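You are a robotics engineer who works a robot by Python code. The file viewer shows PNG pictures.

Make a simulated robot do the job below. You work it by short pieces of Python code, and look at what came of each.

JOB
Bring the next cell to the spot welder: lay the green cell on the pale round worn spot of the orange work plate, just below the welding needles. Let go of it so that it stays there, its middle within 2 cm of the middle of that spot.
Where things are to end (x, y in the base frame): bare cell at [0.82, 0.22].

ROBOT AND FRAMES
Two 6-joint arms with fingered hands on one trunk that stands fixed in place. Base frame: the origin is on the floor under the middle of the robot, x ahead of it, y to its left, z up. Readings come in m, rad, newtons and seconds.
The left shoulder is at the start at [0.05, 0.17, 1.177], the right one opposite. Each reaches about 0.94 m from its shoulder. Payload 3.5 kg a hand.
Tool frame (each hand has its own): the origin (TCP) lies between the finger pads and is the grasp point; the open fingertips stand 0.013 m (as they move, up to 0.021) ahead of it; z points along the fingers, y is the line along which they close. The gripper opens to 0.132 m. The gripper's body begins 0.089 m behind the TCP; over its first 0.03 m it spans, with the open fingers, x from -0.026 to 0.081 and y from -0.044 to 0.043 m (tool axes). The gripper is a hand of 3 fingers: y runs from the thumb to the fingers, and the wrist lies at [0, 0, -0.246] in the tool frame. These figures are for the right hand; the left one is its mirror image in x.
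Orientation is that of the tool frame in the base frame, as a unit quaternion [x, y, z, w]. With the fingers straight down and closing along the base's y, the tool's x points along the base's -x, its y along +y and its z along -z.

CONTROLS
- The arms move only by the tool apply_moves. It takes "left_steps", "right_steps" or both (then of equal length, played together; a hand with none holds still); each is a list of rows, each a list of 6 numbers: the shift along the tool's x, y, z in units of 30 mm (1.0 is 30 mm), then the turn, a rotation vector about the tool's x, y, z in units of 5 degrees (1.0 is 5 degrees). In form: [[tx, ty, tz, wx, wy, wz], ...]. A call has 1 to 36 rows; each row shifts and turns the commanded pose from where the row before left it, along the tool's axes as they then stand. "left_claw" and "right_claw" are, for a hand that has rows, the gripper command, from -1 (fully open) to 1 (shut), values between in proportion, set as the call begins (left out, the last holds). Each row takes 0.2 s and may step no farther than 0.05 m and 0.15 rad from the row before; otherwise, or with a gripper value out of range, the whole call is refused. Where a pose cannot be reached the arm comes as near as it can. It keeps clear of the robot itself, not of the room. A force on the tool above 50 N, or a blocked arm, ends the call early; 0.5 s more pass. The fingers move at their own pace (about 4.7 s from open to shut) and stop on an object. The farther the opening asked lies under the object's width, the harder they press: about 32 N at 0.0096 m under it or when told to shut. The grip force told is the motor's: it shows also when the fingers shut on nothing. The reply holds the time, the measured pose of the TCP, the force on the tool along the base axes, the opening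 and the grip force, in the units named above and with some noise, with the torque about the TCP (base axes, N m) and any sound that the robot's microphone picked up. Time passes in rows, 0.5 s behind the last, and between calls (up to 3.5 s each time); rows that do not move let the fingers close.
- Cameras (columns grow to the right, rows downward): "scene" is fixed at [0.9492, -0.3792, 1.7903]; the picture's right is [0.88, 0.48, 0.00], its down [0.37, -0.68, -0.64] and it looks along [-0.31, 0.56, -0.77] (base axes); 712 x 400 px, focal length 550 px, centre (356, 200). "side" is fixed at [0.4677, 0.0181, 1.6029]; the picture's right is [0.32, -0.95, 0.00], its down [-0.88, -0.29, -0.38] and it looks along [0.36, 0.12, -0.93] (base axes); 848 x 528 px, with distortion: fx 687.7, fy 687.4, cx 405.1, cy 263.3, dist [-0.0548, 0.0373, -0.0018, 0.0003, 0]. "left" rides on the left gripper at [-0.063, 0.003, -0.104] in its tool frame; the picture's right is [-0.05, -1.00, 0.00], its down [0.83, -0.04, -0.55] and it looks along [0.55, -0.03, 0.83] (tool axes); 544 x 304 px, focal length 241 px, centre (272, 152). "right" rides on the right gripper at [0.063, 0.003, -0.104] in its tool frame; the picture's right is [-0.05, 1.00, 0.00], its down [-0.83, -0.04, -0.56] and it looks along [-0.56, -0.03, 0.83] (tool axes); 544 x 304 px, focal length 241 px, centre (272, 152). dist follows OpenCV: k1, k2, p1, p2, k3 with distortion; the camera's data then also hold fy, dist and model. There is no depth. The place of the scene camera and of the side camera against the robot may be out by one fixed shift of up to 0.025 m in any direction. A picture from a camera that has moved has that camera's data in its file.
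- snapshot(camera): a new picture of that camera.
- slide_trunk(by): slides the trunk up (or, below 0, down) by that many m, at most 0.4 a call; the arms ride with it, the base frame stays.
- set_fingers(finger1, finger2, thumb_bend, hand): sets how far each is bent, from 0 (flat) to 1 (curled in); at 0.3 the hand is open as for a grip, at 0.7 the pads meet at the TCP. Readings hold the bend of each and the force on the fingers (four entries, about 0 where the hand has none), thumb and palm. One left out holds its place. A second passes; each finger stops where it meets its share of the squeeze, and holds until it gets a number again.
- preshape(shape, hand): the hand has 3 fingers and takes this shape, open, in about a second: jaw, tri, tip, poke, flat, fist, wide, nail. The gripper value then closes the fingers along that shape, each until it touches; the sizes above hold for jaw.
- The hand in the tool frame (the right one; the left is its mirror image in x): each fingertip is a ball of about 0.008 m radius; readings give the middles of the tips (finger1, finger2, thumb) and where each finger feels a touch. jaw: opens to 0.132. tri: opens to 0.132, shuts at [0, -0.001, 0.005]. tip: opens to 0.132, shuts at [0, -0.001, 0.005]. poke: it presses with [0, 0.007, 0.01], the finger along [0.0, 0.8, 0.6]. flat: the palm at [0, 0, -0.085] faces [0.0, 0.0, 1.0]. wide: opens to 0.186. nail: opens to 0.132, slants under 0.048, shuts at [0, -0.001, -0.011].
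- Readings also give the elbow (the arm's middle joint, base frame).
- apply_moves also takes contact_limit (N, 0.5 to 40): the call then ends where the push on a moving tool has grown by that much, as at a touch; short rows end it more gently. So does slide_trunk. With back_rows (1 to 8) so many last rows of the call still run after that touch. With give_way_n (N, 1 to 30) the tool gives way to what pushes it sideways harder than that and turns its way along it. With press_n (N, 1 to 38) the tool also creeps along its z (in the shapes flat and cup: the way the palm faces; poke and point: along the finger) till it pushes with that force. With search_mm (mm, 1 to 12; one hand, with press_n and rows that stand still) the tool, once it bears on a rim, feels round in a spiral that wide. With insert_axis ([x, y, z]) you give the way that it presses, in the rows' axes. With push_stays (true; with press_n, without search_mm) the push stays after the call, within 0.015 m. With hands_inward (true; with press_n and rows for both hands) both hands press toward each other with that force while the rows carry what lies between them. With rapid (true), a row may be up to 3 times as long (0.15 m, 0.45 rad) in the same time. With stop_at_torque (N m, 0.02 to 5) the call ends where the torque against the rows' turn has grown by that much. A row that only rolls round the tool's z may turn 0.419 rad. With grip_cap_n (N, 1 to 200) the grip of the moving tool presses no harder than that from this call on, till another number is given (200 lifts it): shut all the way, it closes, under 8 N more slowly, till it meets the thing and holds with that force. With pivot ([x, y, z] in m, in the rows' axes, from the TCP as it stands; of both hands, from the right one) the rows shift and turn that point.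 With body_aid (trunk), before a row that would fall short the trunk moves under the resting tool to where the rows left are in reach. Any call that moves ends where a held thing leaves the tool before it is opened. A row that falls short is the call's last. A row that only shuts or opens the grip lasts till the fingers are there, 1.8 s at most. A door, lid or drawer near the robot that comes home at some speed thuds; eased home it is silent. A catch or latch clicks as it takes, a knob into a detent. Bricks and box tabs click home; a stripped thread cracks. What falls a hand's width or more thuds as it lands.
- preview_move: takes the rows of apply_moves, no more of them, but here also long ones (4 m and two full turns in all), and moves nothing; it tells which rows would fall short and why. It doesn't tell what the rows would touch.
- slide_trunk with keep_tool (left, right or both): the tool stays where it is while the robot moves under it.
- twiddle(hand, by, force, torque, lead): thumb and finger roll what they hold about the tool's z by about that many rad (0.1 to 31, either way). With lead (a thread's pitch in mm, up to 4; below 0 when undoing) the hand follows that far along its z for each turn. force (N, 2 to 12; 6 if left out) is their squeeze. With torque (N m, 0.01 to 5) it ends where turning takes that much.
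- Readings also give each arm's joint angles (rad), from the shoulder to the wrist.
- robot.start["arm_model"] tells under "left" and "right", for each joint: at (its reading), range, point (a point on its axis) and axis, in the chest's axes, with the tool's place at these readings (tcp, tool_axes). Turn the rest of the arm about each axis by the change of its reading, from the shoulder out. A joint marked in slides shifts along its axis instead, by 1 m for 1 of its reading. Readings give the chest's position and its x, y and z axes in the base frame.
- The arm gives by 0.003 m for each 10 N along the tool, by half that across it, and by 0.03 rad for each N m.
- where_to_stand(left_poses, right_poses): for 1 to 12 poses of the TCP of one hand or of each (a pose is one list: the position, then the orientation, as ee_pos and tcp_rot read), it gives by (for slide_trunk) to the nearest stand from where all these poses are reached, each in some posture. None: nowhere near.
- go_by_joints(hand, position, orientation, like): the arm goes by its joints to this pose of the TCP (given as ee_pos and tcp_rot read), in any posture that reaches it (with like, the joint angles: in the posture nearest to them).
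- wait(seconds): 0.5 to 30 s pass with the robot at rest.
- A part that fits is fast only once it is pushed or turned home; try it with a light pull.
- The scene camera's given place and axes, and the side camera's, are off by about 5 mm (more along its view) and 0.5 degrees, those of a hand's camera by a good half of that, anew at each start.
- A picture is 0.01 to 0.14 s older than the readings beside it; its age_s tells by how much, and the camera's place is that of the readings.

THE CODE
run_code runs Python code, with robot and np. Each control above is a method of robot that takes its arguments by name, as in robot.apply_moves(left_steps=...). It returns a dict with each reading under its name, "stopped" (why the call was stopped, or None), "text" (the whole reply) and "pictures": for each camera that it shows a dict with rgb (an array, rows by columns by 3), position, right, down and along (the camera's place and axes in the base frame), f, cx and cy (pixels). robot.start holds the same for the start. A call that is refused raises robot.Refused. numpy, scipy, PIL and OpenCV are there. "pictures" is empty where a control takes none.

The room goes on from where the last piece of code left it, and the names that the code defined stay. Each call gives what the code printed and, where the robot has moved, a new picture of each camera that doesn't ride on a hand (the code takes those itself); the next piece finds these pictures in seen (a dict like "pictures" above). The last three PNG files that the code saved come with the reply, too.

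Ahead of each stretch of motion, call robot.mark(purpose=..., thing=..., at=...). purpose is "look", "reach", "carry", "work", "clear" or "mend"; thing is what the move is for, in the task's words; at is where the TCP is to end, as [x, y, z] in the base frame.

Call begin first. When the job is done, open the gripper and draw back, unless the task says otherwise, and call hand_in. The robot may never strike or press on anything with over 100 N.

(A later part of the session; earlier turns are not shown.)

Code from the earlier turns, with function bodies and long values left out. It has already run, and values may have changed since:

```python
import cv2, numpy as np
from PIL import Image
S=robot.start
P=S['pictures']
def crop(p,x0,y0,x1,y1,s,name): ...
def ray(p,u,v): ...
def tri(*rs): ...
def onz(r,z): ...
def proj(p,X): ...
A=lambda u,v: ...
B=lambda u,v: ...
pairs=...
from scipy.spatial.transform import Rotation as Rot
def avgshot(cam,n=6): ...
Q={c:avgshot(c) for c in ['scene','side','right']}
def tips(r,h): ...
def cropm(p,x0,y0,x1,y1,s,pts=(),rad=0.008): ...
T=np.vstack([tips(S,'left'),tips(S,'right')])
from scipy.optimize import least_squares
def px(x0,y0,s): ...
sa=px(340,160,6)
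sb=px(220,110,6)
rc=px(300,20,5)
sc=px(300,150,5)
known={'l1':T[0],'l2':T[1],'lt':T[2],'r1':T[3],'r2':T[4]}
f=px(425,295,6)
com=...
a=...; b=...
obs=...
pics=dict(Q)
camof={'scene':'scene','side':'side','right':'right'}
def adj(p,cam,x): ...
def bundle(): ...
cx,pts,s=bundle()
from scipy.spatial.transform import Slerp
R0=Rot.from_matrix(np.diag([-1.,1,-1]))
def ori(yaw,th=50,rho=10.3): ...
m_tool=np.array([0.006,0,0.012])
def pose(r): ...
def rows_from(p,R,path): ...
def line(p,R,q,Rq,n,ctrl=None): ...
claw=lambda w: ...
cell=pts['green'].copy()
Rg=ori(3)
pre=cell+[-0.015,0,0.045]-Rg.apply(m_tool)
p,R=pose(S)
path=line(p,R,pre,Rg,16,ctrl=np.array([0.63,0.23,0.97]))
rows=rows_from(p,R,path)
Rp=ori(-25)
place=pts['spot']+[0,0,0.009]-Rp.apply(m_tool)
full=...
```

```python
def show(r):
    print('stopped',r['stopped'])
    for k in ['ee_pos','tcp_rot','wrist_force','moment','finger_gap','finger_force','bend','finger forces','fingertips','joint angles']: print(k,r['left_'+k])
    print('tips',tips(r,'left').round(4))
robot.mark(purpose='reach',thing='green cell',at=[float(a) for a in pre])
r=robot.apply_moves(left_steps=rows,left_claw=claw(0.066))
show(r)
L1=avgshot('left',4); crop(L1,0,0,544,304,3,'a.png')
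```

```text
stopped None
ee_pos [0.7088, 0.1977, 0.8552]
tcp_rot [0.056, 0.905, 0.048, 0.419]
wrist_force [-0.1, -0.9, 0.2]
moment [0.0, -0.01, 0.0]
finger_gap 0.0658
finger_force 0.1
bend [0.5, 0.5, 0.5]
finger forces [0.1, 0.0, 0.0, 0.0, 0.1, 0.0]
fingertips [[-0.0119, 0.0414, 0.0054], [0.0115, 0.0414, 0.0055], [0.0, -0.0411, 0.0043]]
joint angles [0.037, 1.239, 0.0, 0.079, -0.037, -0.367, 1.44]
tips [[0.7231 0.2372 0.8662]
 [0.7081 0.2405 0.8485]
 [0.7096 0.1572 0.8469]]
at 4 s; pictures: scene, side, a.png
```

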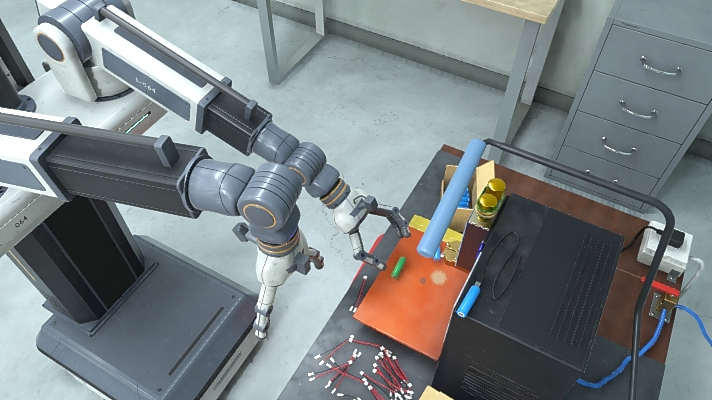

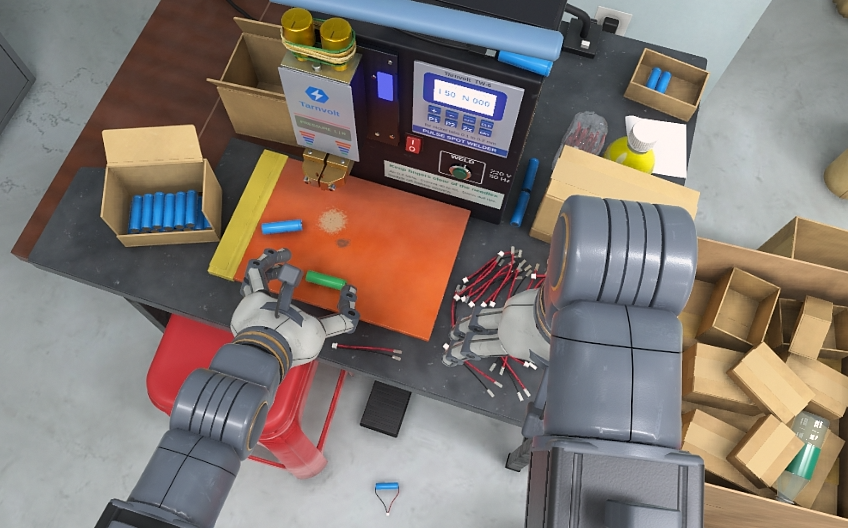

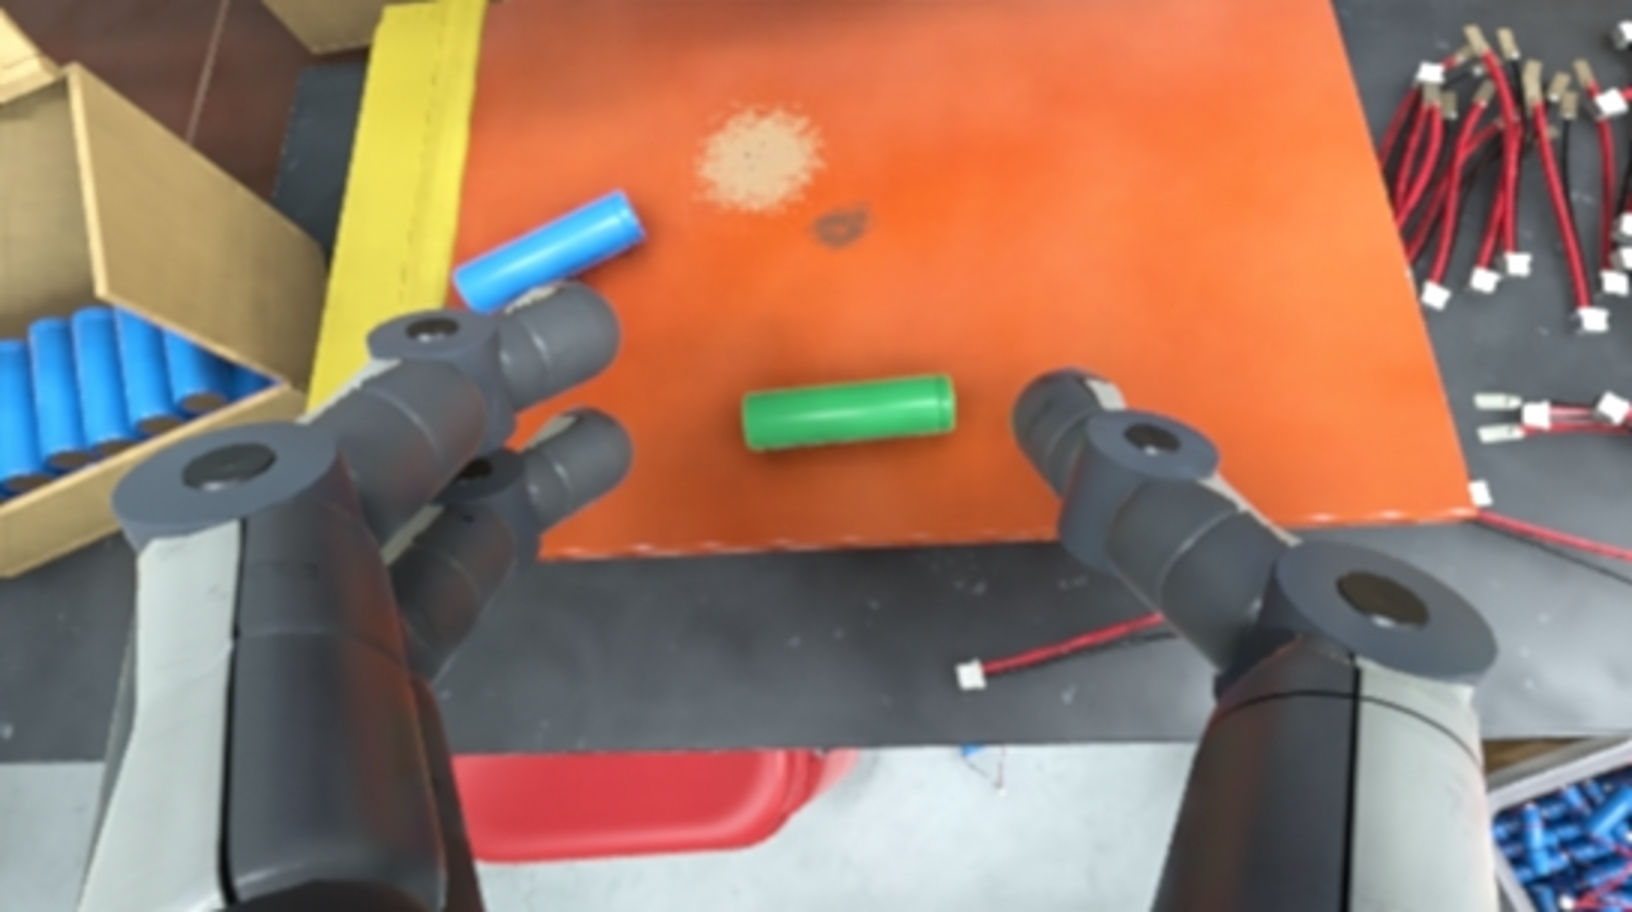

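```python
def state(n=8):
    rs=[robot.snapshot(camera='left') for _ in range(n)]
    r=dict(rs[-1])
    for k in ['ee_pos','tcp_rot','fingertips','wrist_force','moment','finger forces']:
        if 'left_'+k in r:
            a=np.array([q['left_'+k] for q in rs]); r['left_'+k]=a.mean(0).round(4)
            if k=='ee_pos': print('sd',a.std(0))
    return r
st=state(); print(st.keys())
if 'left_ee_pos' not in st: st=r
show(st)
print({k:v for k,v in L1.items() if k!='rgb'})
pics['L1']=L1; camof['L1']='left'; f=px(0,0,3)
T1=tips(st,'left'); known.update({'a1':T1[0],'a2':T1[1],'at':T1[2]})
obs+=[('L1',k,f(*uv)) for k,uv in {'spot':(759,158),'dark':(840,228),'green':(850,412),'greenL':(745,421),'greenR':(953,403),'blueR':(632,214),'con':(970,675),'pnr':(1476,512),'c3':(1435,294),'c4':(1517,263),'c5':(1430,73),
 'a1':(569,330),'a2':(587,452),'at':(1061,415)}.items() if k not in('c3','c4','c5')]
cx,pts,s=bundle()
print(cx.round(4),np.abs(s.fun).max())
for k,v in pts.items(): print(k,v.round(4))
C1=adj(L1,'left',cx)
im=cropm(C1,0,0,544,304,3,list(T1)+[pts[k] for k in ['greenL','greenR','spot','c1','c2','c3','c4','c5']]); Image.fromarray(im).save('a.png')
```

```text
dict_keys(['stopped', 'text', 'taken', 'pictures'])
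stopped None
ee_pos [0.7088, 0.1977, 0.8552]
tcp_rot [0.056, 0.905, 0.048, 0.419]
wrist_force [-0.1, -0.9, 0.2]
moment [0.0, -0.01, 0.0]
finger_gap 0.0658
finger_force 0.1
bend [0.5, 0.5, 0.5]
finger forces [0.1, 0.0, 0.0, 0.0, 0.1, 0.0]
fingertips [[-0.0119, 0.0414, 0.0054], [0.0115, 0.0414, 0.0055], [0.0, -0.0411, 0.0043]]
joint angles [0.037, 1.239, 0.0, 0.079, -0.037, -0.367, 1.44]
tips [[0.7231 0.2372 0.8662]
 [0.7081 0.2405 0.8485]
 [0.7096 0.1572 0.8469]]
{'position': array([0.672 , 0.187 , 0.9694]), 'right': array([-0.0287, -0.9951, -0.0952]), 'down': array([-0.9605,  0.0538, -0.273 ]), 'along': array([ 0.2767,  0.0837, -0.9573]), 'f': 240.9, 'cx': 272.0, 'cy': 152.0, 'age_s': 0.117}
[ 0.0077 -0.0045 -0.008   0.0009 -0.0001  0.0022 -0.0092 -0.0078 -0.0022
  0.0012  0.0004 -0.0002 -0.0041  0.0048  0.0037 -0.0021  0.0009  0.0005
 -0.001  -0.0034 -0.0009 -0.0015  0.0023  0.0013 -0.0006 -0.0018  0.0011] 1.605989400466143
blueR [0.7906 0.2526 0.8011]
btn [0.8833 0.0761 0.8757]
c1 [0.801  0.0347 0.7574]
c2 [0.7723 0.0381 0.763 ]
c3 [0.7707 0.0176 0.7592]
c4 [ 0.7789 -0.0076  0.7608]
c5 [8.497e-01 4.000e-04 7.606e-01]
con [0.6664 0.1668 0.7529]
dark [0.786  0.1961 0.7935]
green [0.7293 0.1955 0.8012]
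greenL [0.7286 0.2212 0.8006]
greenR [0.7301 0.1706 0.8019]
headBR [0.8454 0.1878 0.9058]
headTR [0.8484 0.1875 1.0467]
knobR [0.8672 0.2055 1.0958]
lab1 [0.8881 0.0181 0.8069]
lab2 [0.888  0.0182 0.8488]
pfr [0.8804 0.0537 0.7957]
pnr [0.6994 0.0539 0.7916]
screw [0.8118 0.21   0.8886]
spot [0.8115 0.2186 0.7929]
tape_fl [0.6987 0.3095 0.7895]
at 4 s; pictures: a.png
```

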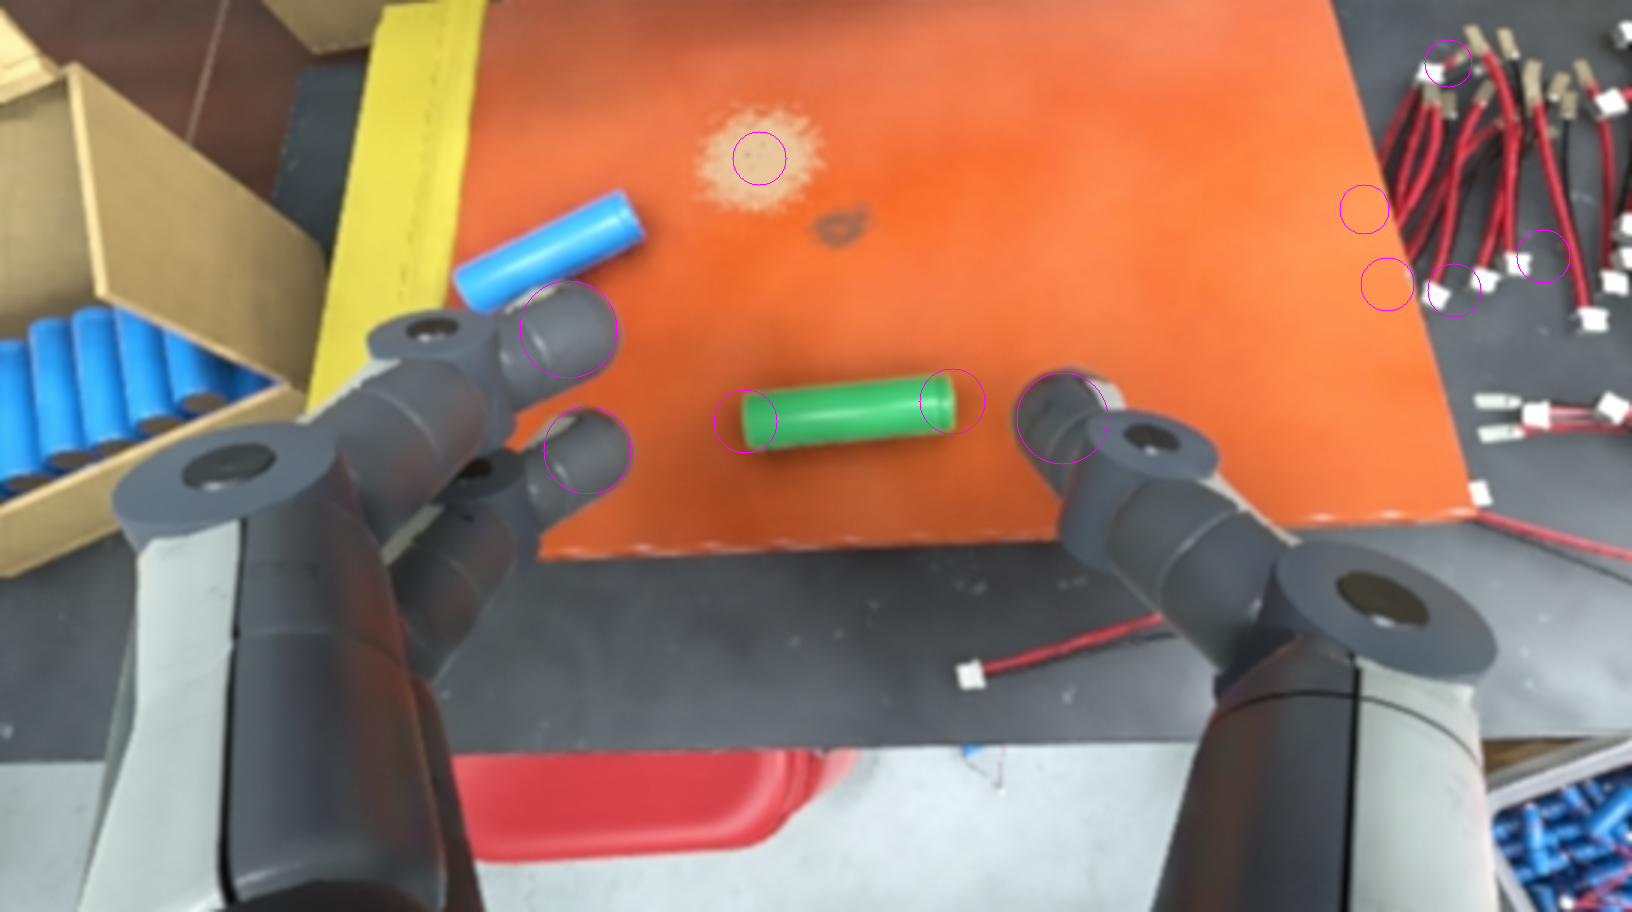

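```python
tt=np.array([0,-0.033,0.0043]); tf=np.array([0.012,0.033,0.0052]); m_tool=(tt+tf)/2
u=(tf-tt)/np.linalg.norm(tf-tt); ax=np.cross(u,[0,1,0]); Ral=Rot.from_rotvec(ax/np.linalg.norm(ax)*np.arccos(u[1]))
def ori(yaw,th=50): return Rot.from_euler('z',yaw,degrees=True)*Rot.from_euler('y',-th,degrees=True)*R0*Ral
Rg=ori(1.7); cell=np.array([0.7293,0.1958,0.800])
tgt=cell+[0,0,0.012]-Rg.apply(m_tool)
p,R=pose(r)
robot.mark(purpose='reach',thing='green cell',at=[float(a) for a in cell+[0,0,.002]-Rg.apply(m_tool)])
r=robot.apply_moves(left_steps=rows_from(p,R,line(p,R,tgt,Rg,7)))
print(tgt,Rg.as_quat()); show(r)
L2=avgshot('left',4); print({k:v for k,v in L2.items() if k!='rgb'})
C2=adj(L2,'left',cx)
Image.fromarray(cropm(C2,120,0,440,220,5,list(tips(r,'left'))+[pts[k] for k in ['greenL','greenR','spot']])).save('a.png')
```

```text
[0.72949167 0.19466825 0.81956604] [0.06514081 0.90369133 0.05029398 0.42020134]
stopped None
ee_pos [0.7311, 0.1967, 0.8196]
tcp_rot [0.067, 0.904, 0.05, 0.42]
wrist_force [-1.0, 0.8, 0.4]
moment [0.0, -0.04, 0.02]
finger_gap 0.0658
finger_force 0.1
bend [0.5, 0.5, 0.5]
finger forces [0.0, 0.0, 0.0, 0.1, 0.1, 0.1]
fingertips [[-0.0119, 0.0414, 0.0054], [0.0115, 0.0414, 0.0055], [0.0, -0.0411, 0.0043]]
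joint angles [0.033, 1.189, 0.0, 0.11, -0.031, -0.314, 1.417]
tips [[0.7461 0.2358 0.8312]
 [0.7312 0.2396 0.8135]
 [0.7311 0.1563 0.8108]]
{'position': array([0.6914, 0.1846, 0.9331]), 'right': array([-0.0423, -0.9934, -0.107 ]), 'down': array([-0.9584,  0.0707, -0.2764]), 'along': array([ 0.2821,  0.0908, -0.9551]), 'f': 240.9, 'cx': 272.0, 'cy': 152.0, 'age_s': 0.104}
at 6 s; pictures: scene, side, a.png
```

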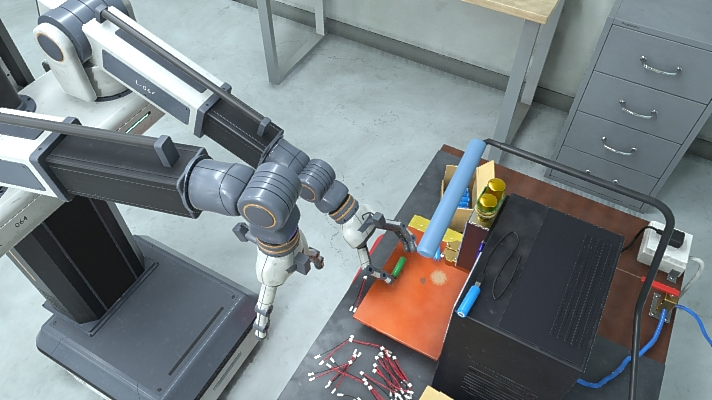

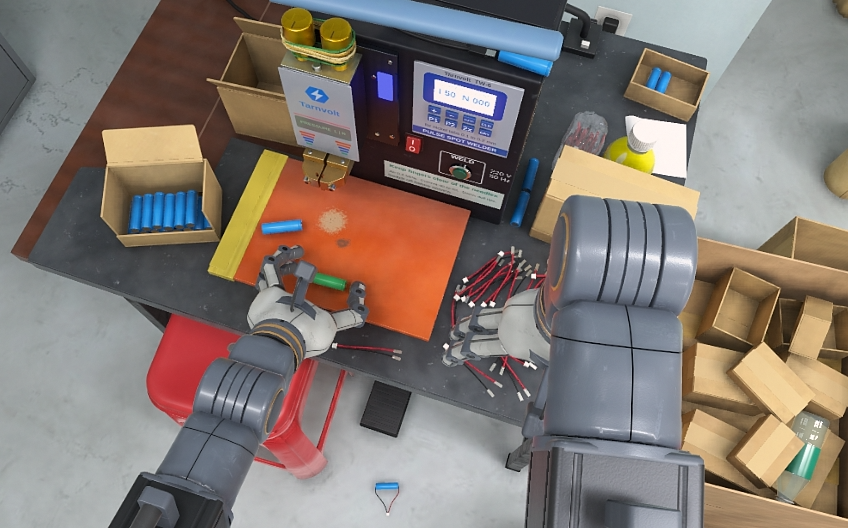

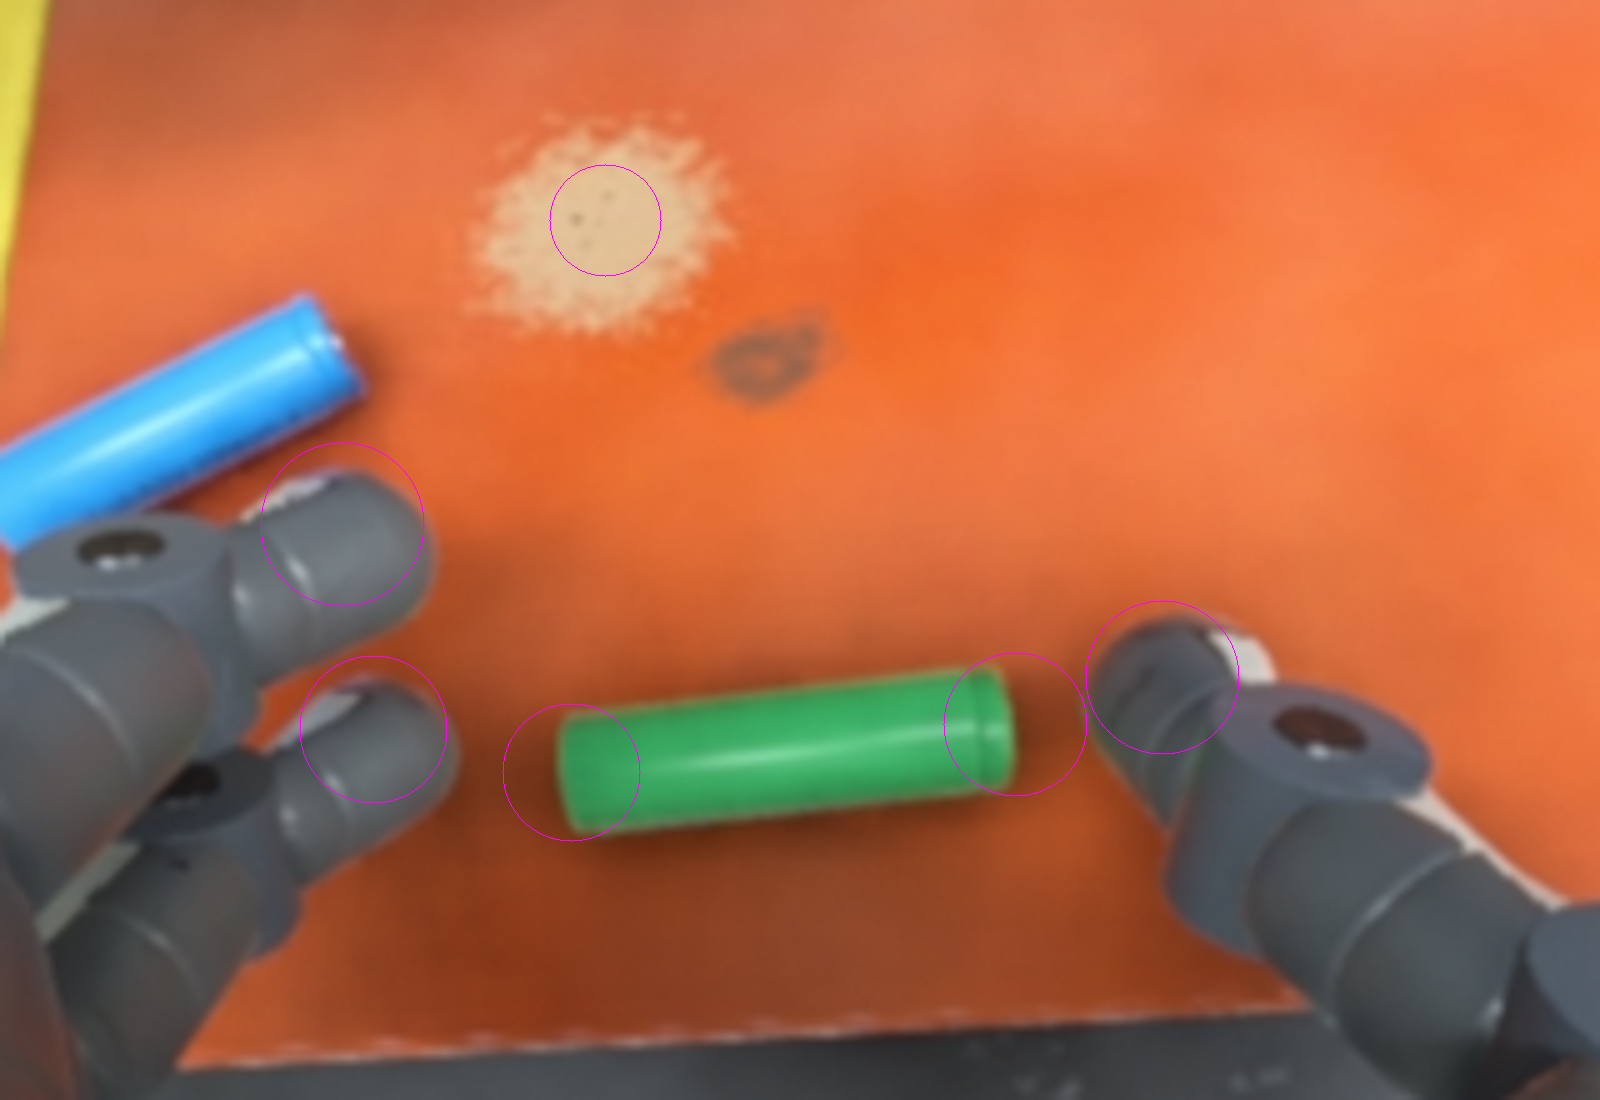

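```python
def camR(p): return Rot.from_matrix(np.array([p['right'],p['down'],p['along']]).T)
p0,Rs=pose(S); Rtc=Rs.inv()*camR(P['left']); otc=Rs.inv().apply(P['left']['position']-p0); print(otc)
def cpose(p):
    R=camR(p)*Rtc.inv(); return p['position']-R.apply(otc),R
for L in (L1,L2): print(cpose(L)[0].round(4),cpose(L)[1].as_quat().round(4))
ft=np.array(r['left_fingertips'])
pp,RR=cpose(L1); T1=pp+RR.apply(ft); known.update({'a1':T1[0],'a2':T1[1],'at':T1[2]})
pics['L2']=L2; camof['L2']='left'; f=px(120,0,5)
obs+=[('L2',k,f(*uv)) for k,uv in {'spot':(602,228),'dark':(765,365),'green':(788,750),'greenL':(567,774),'greenR':(1009,727),'blueR':(336,342)}.items()]
cx,pts,s=bundle()
print(cx.round(4),np.abs(s.fun).max())
for k in ['green','greenL','greenR','spot','dark','blueR','screw','headBR','pnr','con']: print(k,pts[k].round(4))
pp,RR=cpose(L2); T2=pp+RR.apply(ft); print(T2.round(4), (pp+RR.apply([tf,tt])).round(4))
C2=adj(L2,'left',cx)
Image.fromarray(cropm(C2,120,0,440,220,4,list(T2)+[pts[k] for k in ['greenL','greenR','spot']])).save('a.png')
Q2={c:avgshot(c,4) for c in ['scene','side']}
Image.fromarray(np.hstack([cropm(adj(Q2['scene'],'scene',cx),350,200,470,320,6,T2),cropm(adj(Q2['side'],'side',cx),260,220,380,340,6,T2)])).save('b.png')
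```

```text
[-0.06309247  0.0026     -0.10382639]
[0.7106 0.1975 0.8546] [-0.0569 -0.905  -0.048  -0.4188]
[0.7306 0.1959 0.8186] [-0.0656 -0.9034 -0.0504 -0.4208]
[ 0.0058 -0.0048 -0.0071  0.0009 -0.0002  0.0005 -0.0106 -0.0055 -0.0042
  0.0009  0.0007  0.0008 -0.0009  0.0058  0.0034 -0.0021  0.0014  0.001
 -0.0018 -0.0037 -0.0008 -0.0005  0.0006  0.0019 -0.0033 -0.0074  0.002 ] 1.850930746588242
green [0.7307 0.1957 0.8009]
greenL [0.7299 0.2214 0.8006]
greenR [0.7314 0.1709 0.8013]
spot [0.8131 0.2191 0.7916]
dark [0.7874 0.1967 0.7923]
blueR [0.7919 0.253  0.8006]
screw [0.8129 0.2103 0.8884]
headBR [0.8465 0.1881 0.9056]
pnr [0.7008 0.054  0.7906]
con [0.6676 0.167  0.752 ]
[[0.7455 0.235  0.8302]
 [0.7307 0.2388 0.8125]
 [0.7308 0.1555 0.8099]] [[0.7295 0.2306 0.8111]
 [0.7314 0.1635 0.8111]]
at 6 s; pictures: a.png, b.png
```

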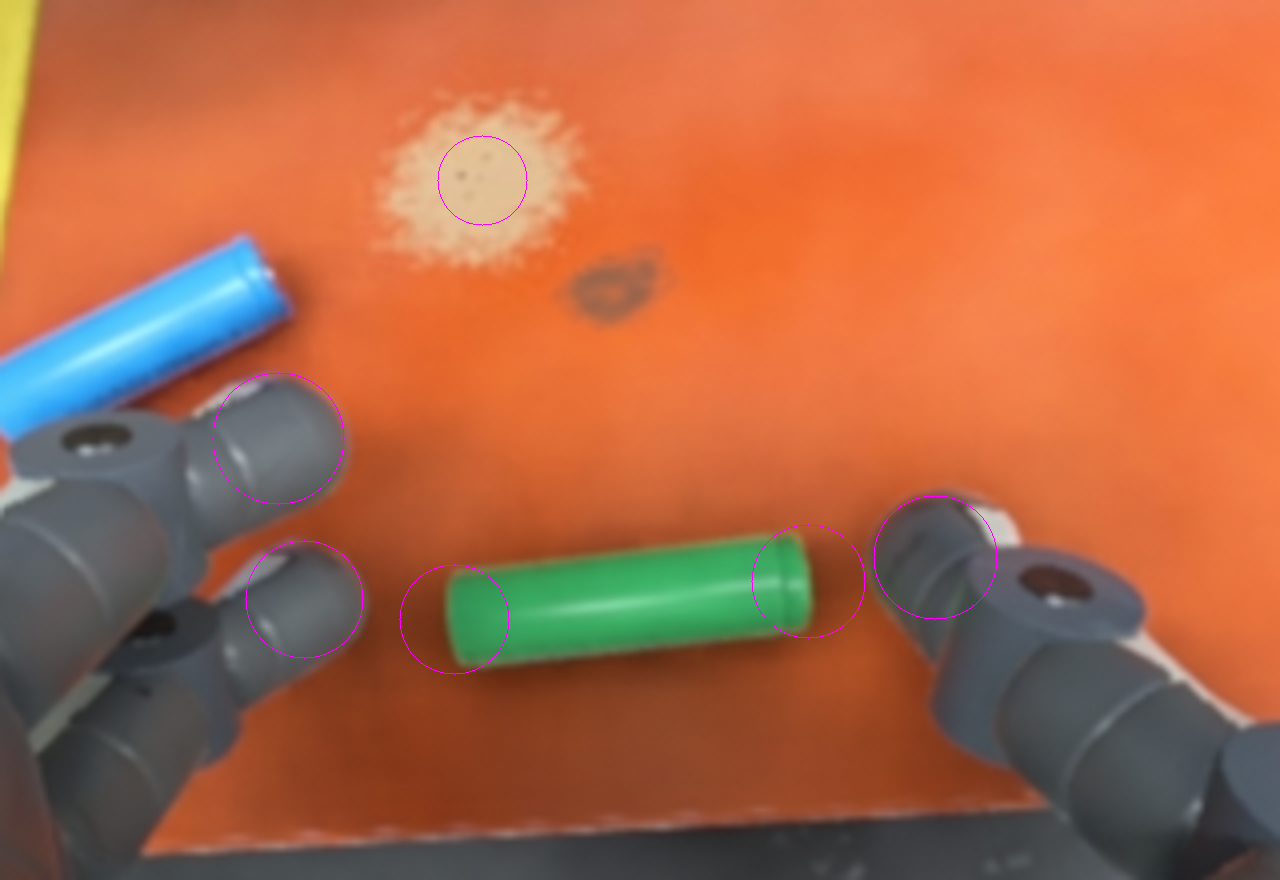

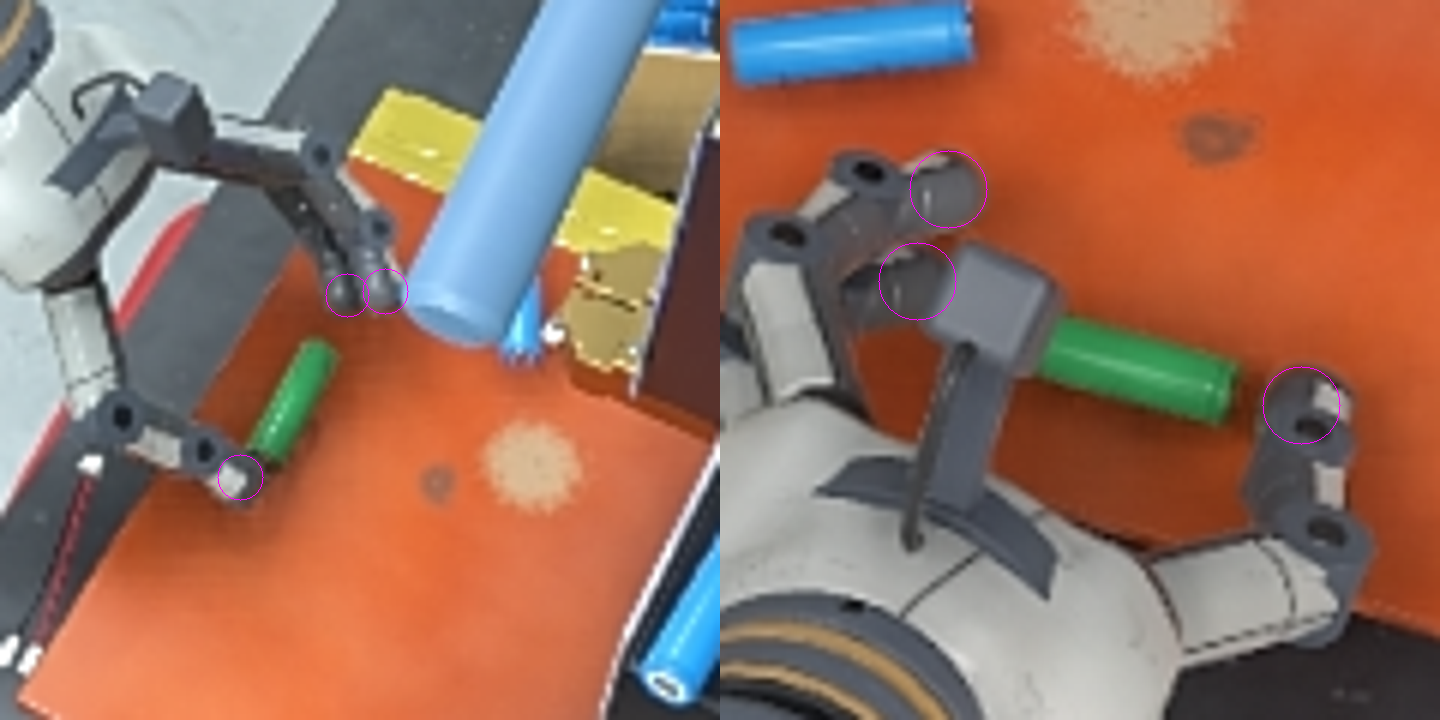

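```python
p,R=cpose(L2)
dz=np.cumsum([.002,.002,.002,.0012,.001,.0008,.0008,.0008,.0008,.0008,.0008])
path=[(p+np.array([0.0002,-0.001,0])*min(1,(i+1)/3)-[0,0,d],R) for i,d in enumerate(dz)]
r=robot.apply_moves(left_steps=rows_from(p,R,path),left_claw=claw(0.060),contact_limit=3)
print(r['text'][:300]); show(r)
def look(name='a.png',extra=()):
    L=avgshot('left',4); pp,RR=cpose(L); Tt=pp+RR.apply(np.array(r['left_fingertips']))
    print('pose',pp.round(4),RR.as_quat().round(4),'tips',Tt.round(4))
    Image.fromarray(cropm(adj(L,'left',cx),100,0,460,240,4,list(Tt)+list(extra))).save(name); return L
L3=look()
```

```text
clock: 7.7
left_ee_pos: [0.7311, 0.194, 0.8135]
left_tcp_rot: [0.066, 0.903, 0.048, 0.421]
left_wrist_force: [0.1, 1.5, 2.6]
left_moment: [-0.1, 0.01, -0.01]
left_finger_gap: 0.0591
left_finger_force: 0.1
left_shape: jaw
left_bend: [0.52, 0.52, 0.52]
left_finger forces: [0.1, 0.0, 0.0, 0.0, 2.4, 0.0
stopped stopped in row 6 (left hand): the force on the tool changed by as much as was asked; the commanded pose now lies on the row's line, as far along as the tool got
ee_pos [0.7311, 0.194, 0.8135]
tcp_rot [0.066, 0.903, 0.048, 0.421]
wrist_force [0.1, 1.5, 2.6]
moment [-0.1, 0.01, -0.01]
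finger_gap 0.0591
finger_force 0.1
bend [0.52, 0.52, 0.52]
finger forces [0.1, 0.0, 0.0, 0.0, 2.4, 0.0]
fingertips [[-0.0126, 0.0371, 0.0047], [0.0125, 0.0368, 0.004], [0.0, -0.039, 0.005]]
joint angles [0.031, 1.176, 0.0, 0.112, -0.033, -0.3, 1.421]
tips [[0.7457 0.2287 0.8253]
 [0.7291 0.2324 0.8067]
 [0.7319 0.1557 0.8047]]
pose [0.7292 0.1944 0.8132] [-0.0666 -0.9036 -0.049  -0.4204] tips [[0.7438 0.2291 0.825 ]
 [0.7272 0.2329 0.8065]
 [0.73   0.1561 0.8043]]
at 8 s; pictures: scene, side, a.png
```

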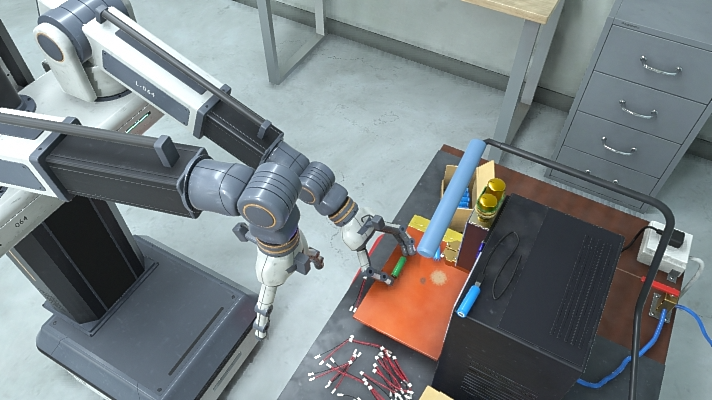

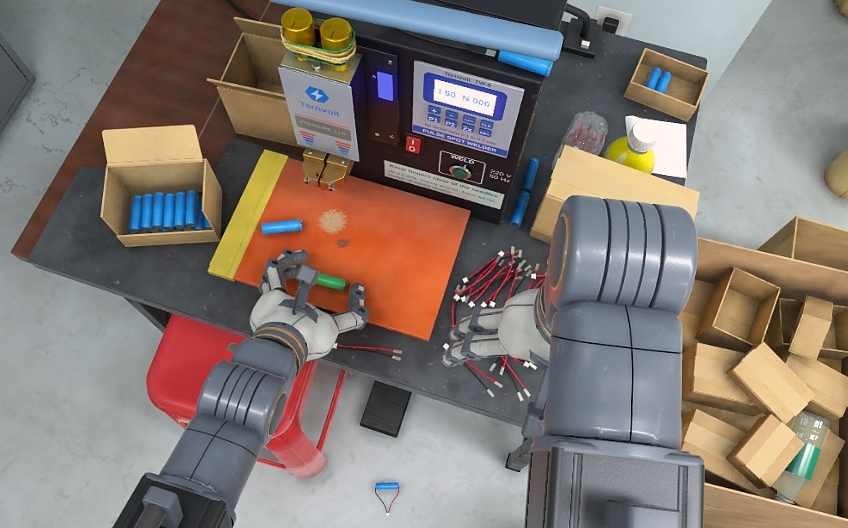

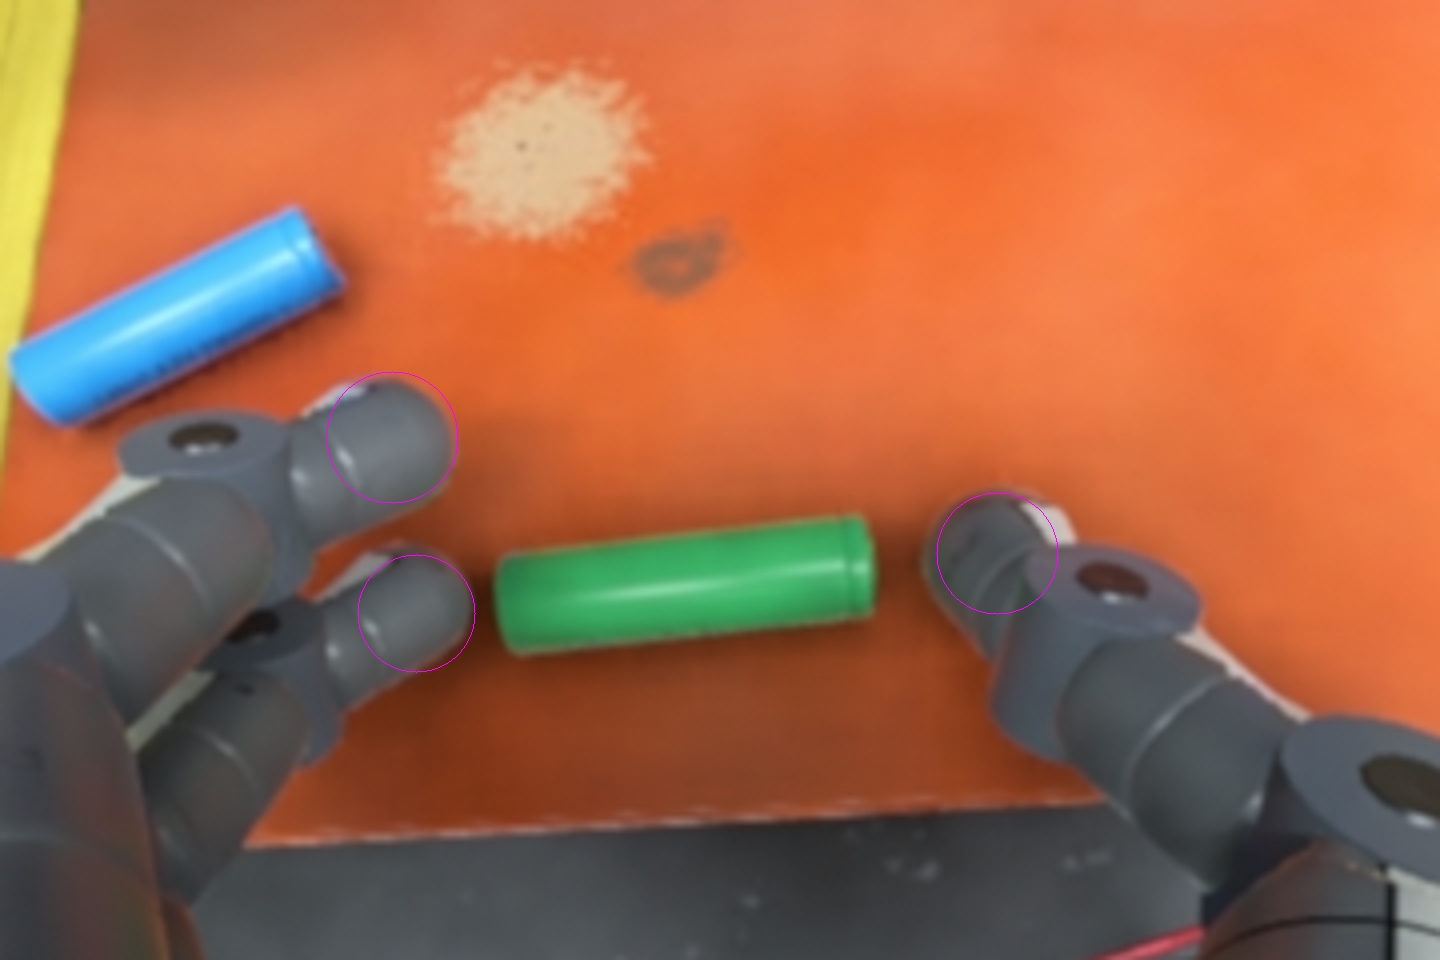

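```python
p,R=cpose(L3)
robot.mark(purpose='reach',thing='green cell',at=[float(a) for a in p])
r=robot.apply_moves(left_steps=[[0]*6]*4,left_claw=claw(0.042),grip_cap_n=9)
show(r); L4=look()
```

```text
stopped None
ee_pos [0.7302, 0.194, 0.8129]
tcp_rot [0.066, 0.904, 0.051, 0.42]
wrist_force [-0.5, -0.2, -0.1]
moment [0.02, -0.01, -0.01]
finger_gap 0.0441
finger_force 5.4
bend [0.59, 0.56, 0.56]
finger forces [0.0, 2.0, 0.1, 0.0, 1.9, 0.0]
fingertips [[-0.0119, 0.0277, 0.0047], [0.0124, 0.0314, 0.005], [0.0004, -0.0309, 0.0037]]
joint angles [0.03, 1.176, 0.0, 0.112, -0.042, -0.3, 1.428]
tips [[0.7435 0.2196 0.8229]
 [0.7285 0.2272 0.805 ]
 [0.7304 0.1637 0.8057]]
pose [0.7303 0.1942 0.8129] [-0.0664 -0.9035 -0.0501 -0.4204] tips [[0.7437 0.2197 0.8229]
 [0.7287 0.2273 0.805 ]
 [0.7305 0.1639 0.8057]]
at 10 s; pictures: scene, side, a.png
```

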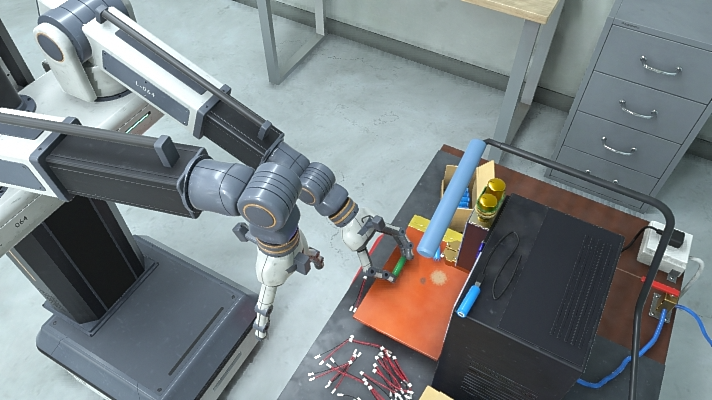

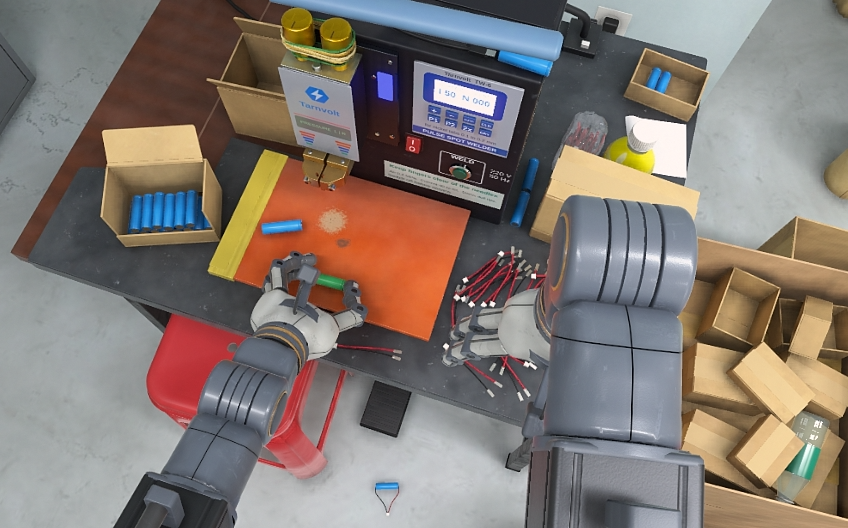

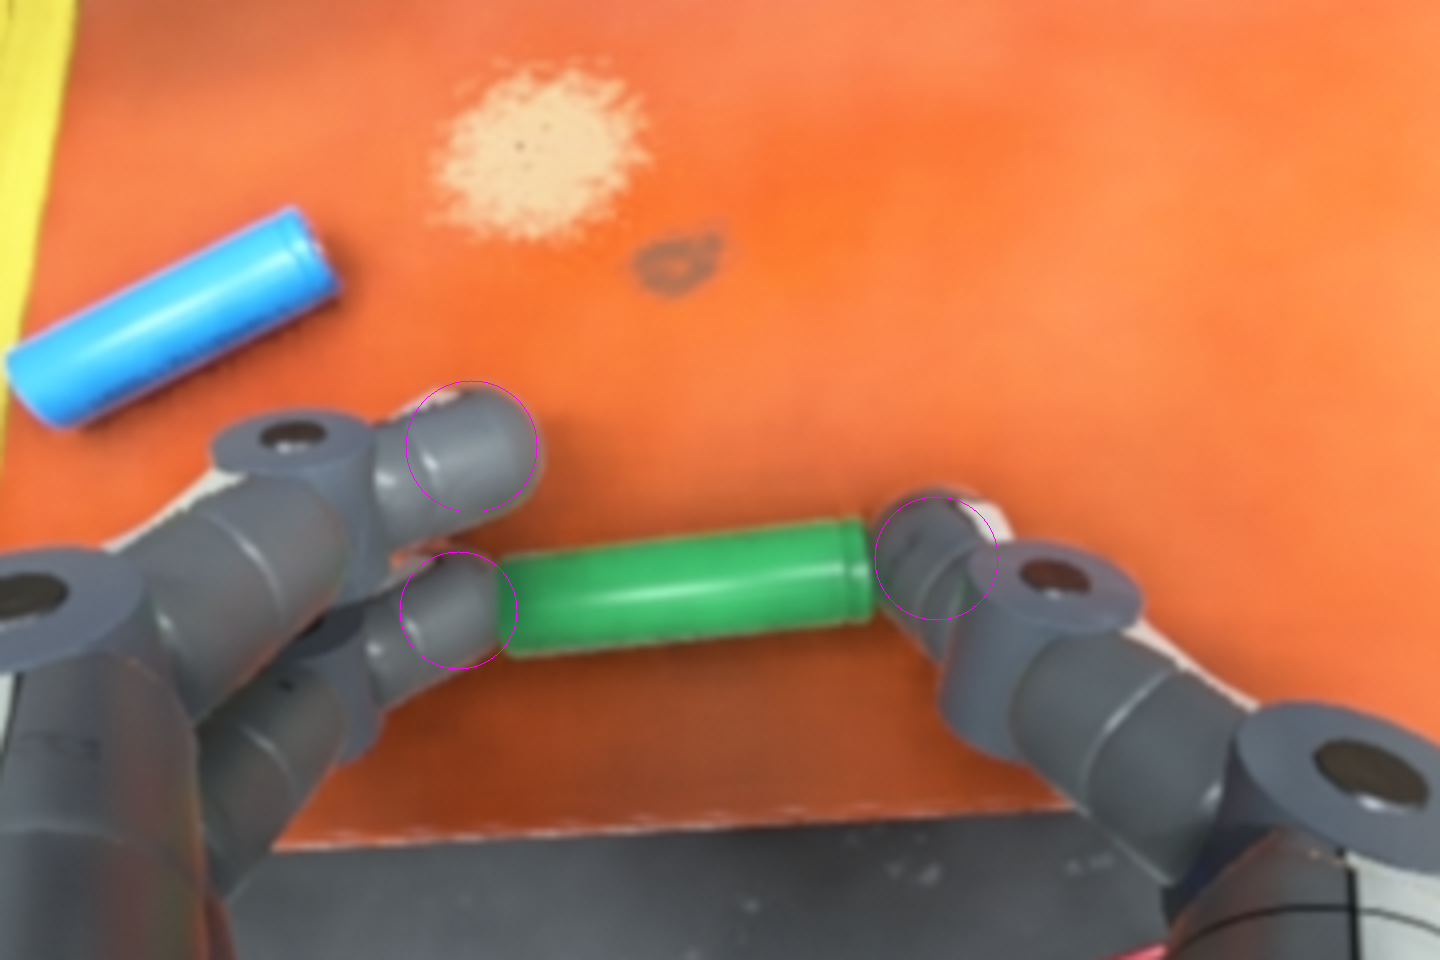

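```python
C4=adj(L4,'left',cx); f=px(100,0,4); zp=0.796
spot=onz(ray(C4,*f(541,154)),zp); gL=onz(ray(C4,*f(505,607)),zp+.007); gR=onz(ray(C4,*f(866,570)),zp+.007)
bR=onz(ray(C4,*f(317,248)),zp+.007); bL=onz(ray(C4,*f(36,392)),zp+.007)
print(spot,gL,gR,np.linalg.norm(gL-gR),bR,bL)
pg,Rg=cpose(L4); c_tool=Rg.inv().apply((gL+gR)/2-pg); print('cell in tool',c_tool)
def on_toolx(uv,x):
    o,d=ray(C4,*f(*uv)); o=Rg.inv().apply(o-pg); d=Rg.inv().apply(d); return o+d*(x-o[0])/d[0]
j1=on_toolx((293,433),-.0225); j2=on_toolx((25,598),-.024); print(j1,j2,on_toolx((1054,577),-.0105),on_toolx((1372,772),-.012))
def spheres(op=0):
    out=[]
    for x,sg in((.012,1),(-.012,1),(0,-1)):
        ch=[np.array([x,sg*(.0315+op),.005]),np.array([x,sg*(j1[1]+op),j1[2]]),np.array([x,sg*(j2[1]+op*.7),j2[2]]),np.array([x,sg*.033,-.089])]
        for a,b,rr in zip(ch[:-1],ch[1:],(.0085,.01,.012)):
            out+=[(a+(b-a)*t,rr) for t in np.linspace(0,1,6)]
        out+=[(ch[1],.0135),(ch[2],.016)]
    out+=[(np.array([-.068,.003,-.11]),.022),(np.array([0,.015,-.115]),.033),(np.array([0,-.015,-.115]),.033)]
    return out
def clear(p,R,op=0):
    db=dk=9
    for c,rr in spheres(op):
        X=p+R.apply(c); t=np.clip((X-bL)@(bR-bL)/((bR-bL)@(bR-bL)),0,1)
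        db=min(db,np.linalg.norm(X-bL-t*(bR-bL))-.007-rr)
        for lo,hi in(([.803,.19,.88],[.85,.252,.912]),([.808,.213,.845],[.822,.228,.89]),([.843,.185,.905],[.89,.26,1.1])):
            dk=min(dk,np.linalg.norm(X-np.clip(X,lo,hi))-rr)
    return round(db,4),round(dk,4)
goal=np.array([spot[0]+.002,spot[1]-.001,zp+.007])
for dy in(-15,-20,-25,-30,-35):
    Rp=Rot.from_euler('z',dy,degrees=True)*Rg; pl=goal-Rp.apply(c_tool); print(dy,clear(pl,Rp),clear(pl,Rp,.006))
```

```text
[0.8096 0.2183 0.796 ] [0.7293 0.2215 0.803 ] [0.7306 0.1727 0.803 ] 0.04881731250284064 [0.7905 0.2525 0.803 ] [0.7701 0.297  0.803 ]
cell in tool [0.00817334 0.0014178  0.0061661 ]
[-0.0225      0.03962424 -0.01707678] [-0.024       0.04635758 -0.04861455] [-0.0105     -0.03655836 -0.01770328] [-0.012      -0.05178712 -0.04737925]
-15 (np.float64(0.0027), np.float64(0.0071)) (np.float64(0.0062), np.float64(0.0082))
-20 (np.float64(0.0052), np.float64(0.0069)) (np.float64(0.0091), np.float64(0.0084))
-25 (np.float64(0.0078), np.float64(0.0072)) (np.float64(0.012), np.float64(0.0084))
-30 (np.float64(0.0106), np.float64(0.0068)) (np.float64(0.0149), np.float64(0.0076))
-35 (np.float64(0.0134), np.float64(0.0064)) (np.float64(0.018), np.float64(0.0075))
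at 10 s; pictures: none, as the robot has not moved
```

```python
c0=(gL+gR)/2; dy=-27; n=16; path=[]
B=[c0,c0+[0,0,.028],goal+[-.035,-.016,.02],goal+[0,0,.005]]
for i in range(1,n+1):
    t=i/n; t=t*t*(3-2*t)
    c=(1-t)**3*B[0]+3*t*(1-t)**2*B[1]+3*t*t*(1-t)*B[2]+t**3*B[3]
    w=np.clip((t-.05)/.85,0,1); w=w*w*(3-2*w)
    Rq=Rot.from_euler('z',dy*w,degrees=True)*Rg; path.append((c-Rq.apply(c_tool),Rq))
cl=np.array([clear(*q) for q in path]); print(cl.T)
rows=rows_from(pg,Rg,path); pv=robot.preview_move(left_steps=rows)['text']; print(pv)
Rp=path[-1][1]; place=goal-Rp.apply(c_tool)
if cl.min()>0.002 and 'every row' in pv:
    robot.mark(purpose='carry',thing='green cell',at=[float(a) for a in place])
    r=robot.apply_moves(left_steps=rows,left_claw=claw(0.039))
    show(r); L5=look(extra=[spot])
```

```text
[[ 0.0431  0.0438  0.0445  0.0445  0.0434  0.0397  0.0325  0.0244  0.0167
   0.011   0.0089  0.009   0.009   0.0103  0.0116  0.0121]
 [ 0.0585  0.0576  0.0557  0.0525  0.0475  0.0405  0.0317  0.0215  0.0107
   0.0011 -0.0043 -0.0018 -0.001   0.0005  0.0024  0.0032]]
every row is in reach
left fingertips at the last pose, as now bent (base frame): [[0.834, 0.23, 0.827], [0.825, 0.245, 0.81], [0.797, 0.187, 0.81]]
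at 10 s; pictures: scene, side
```

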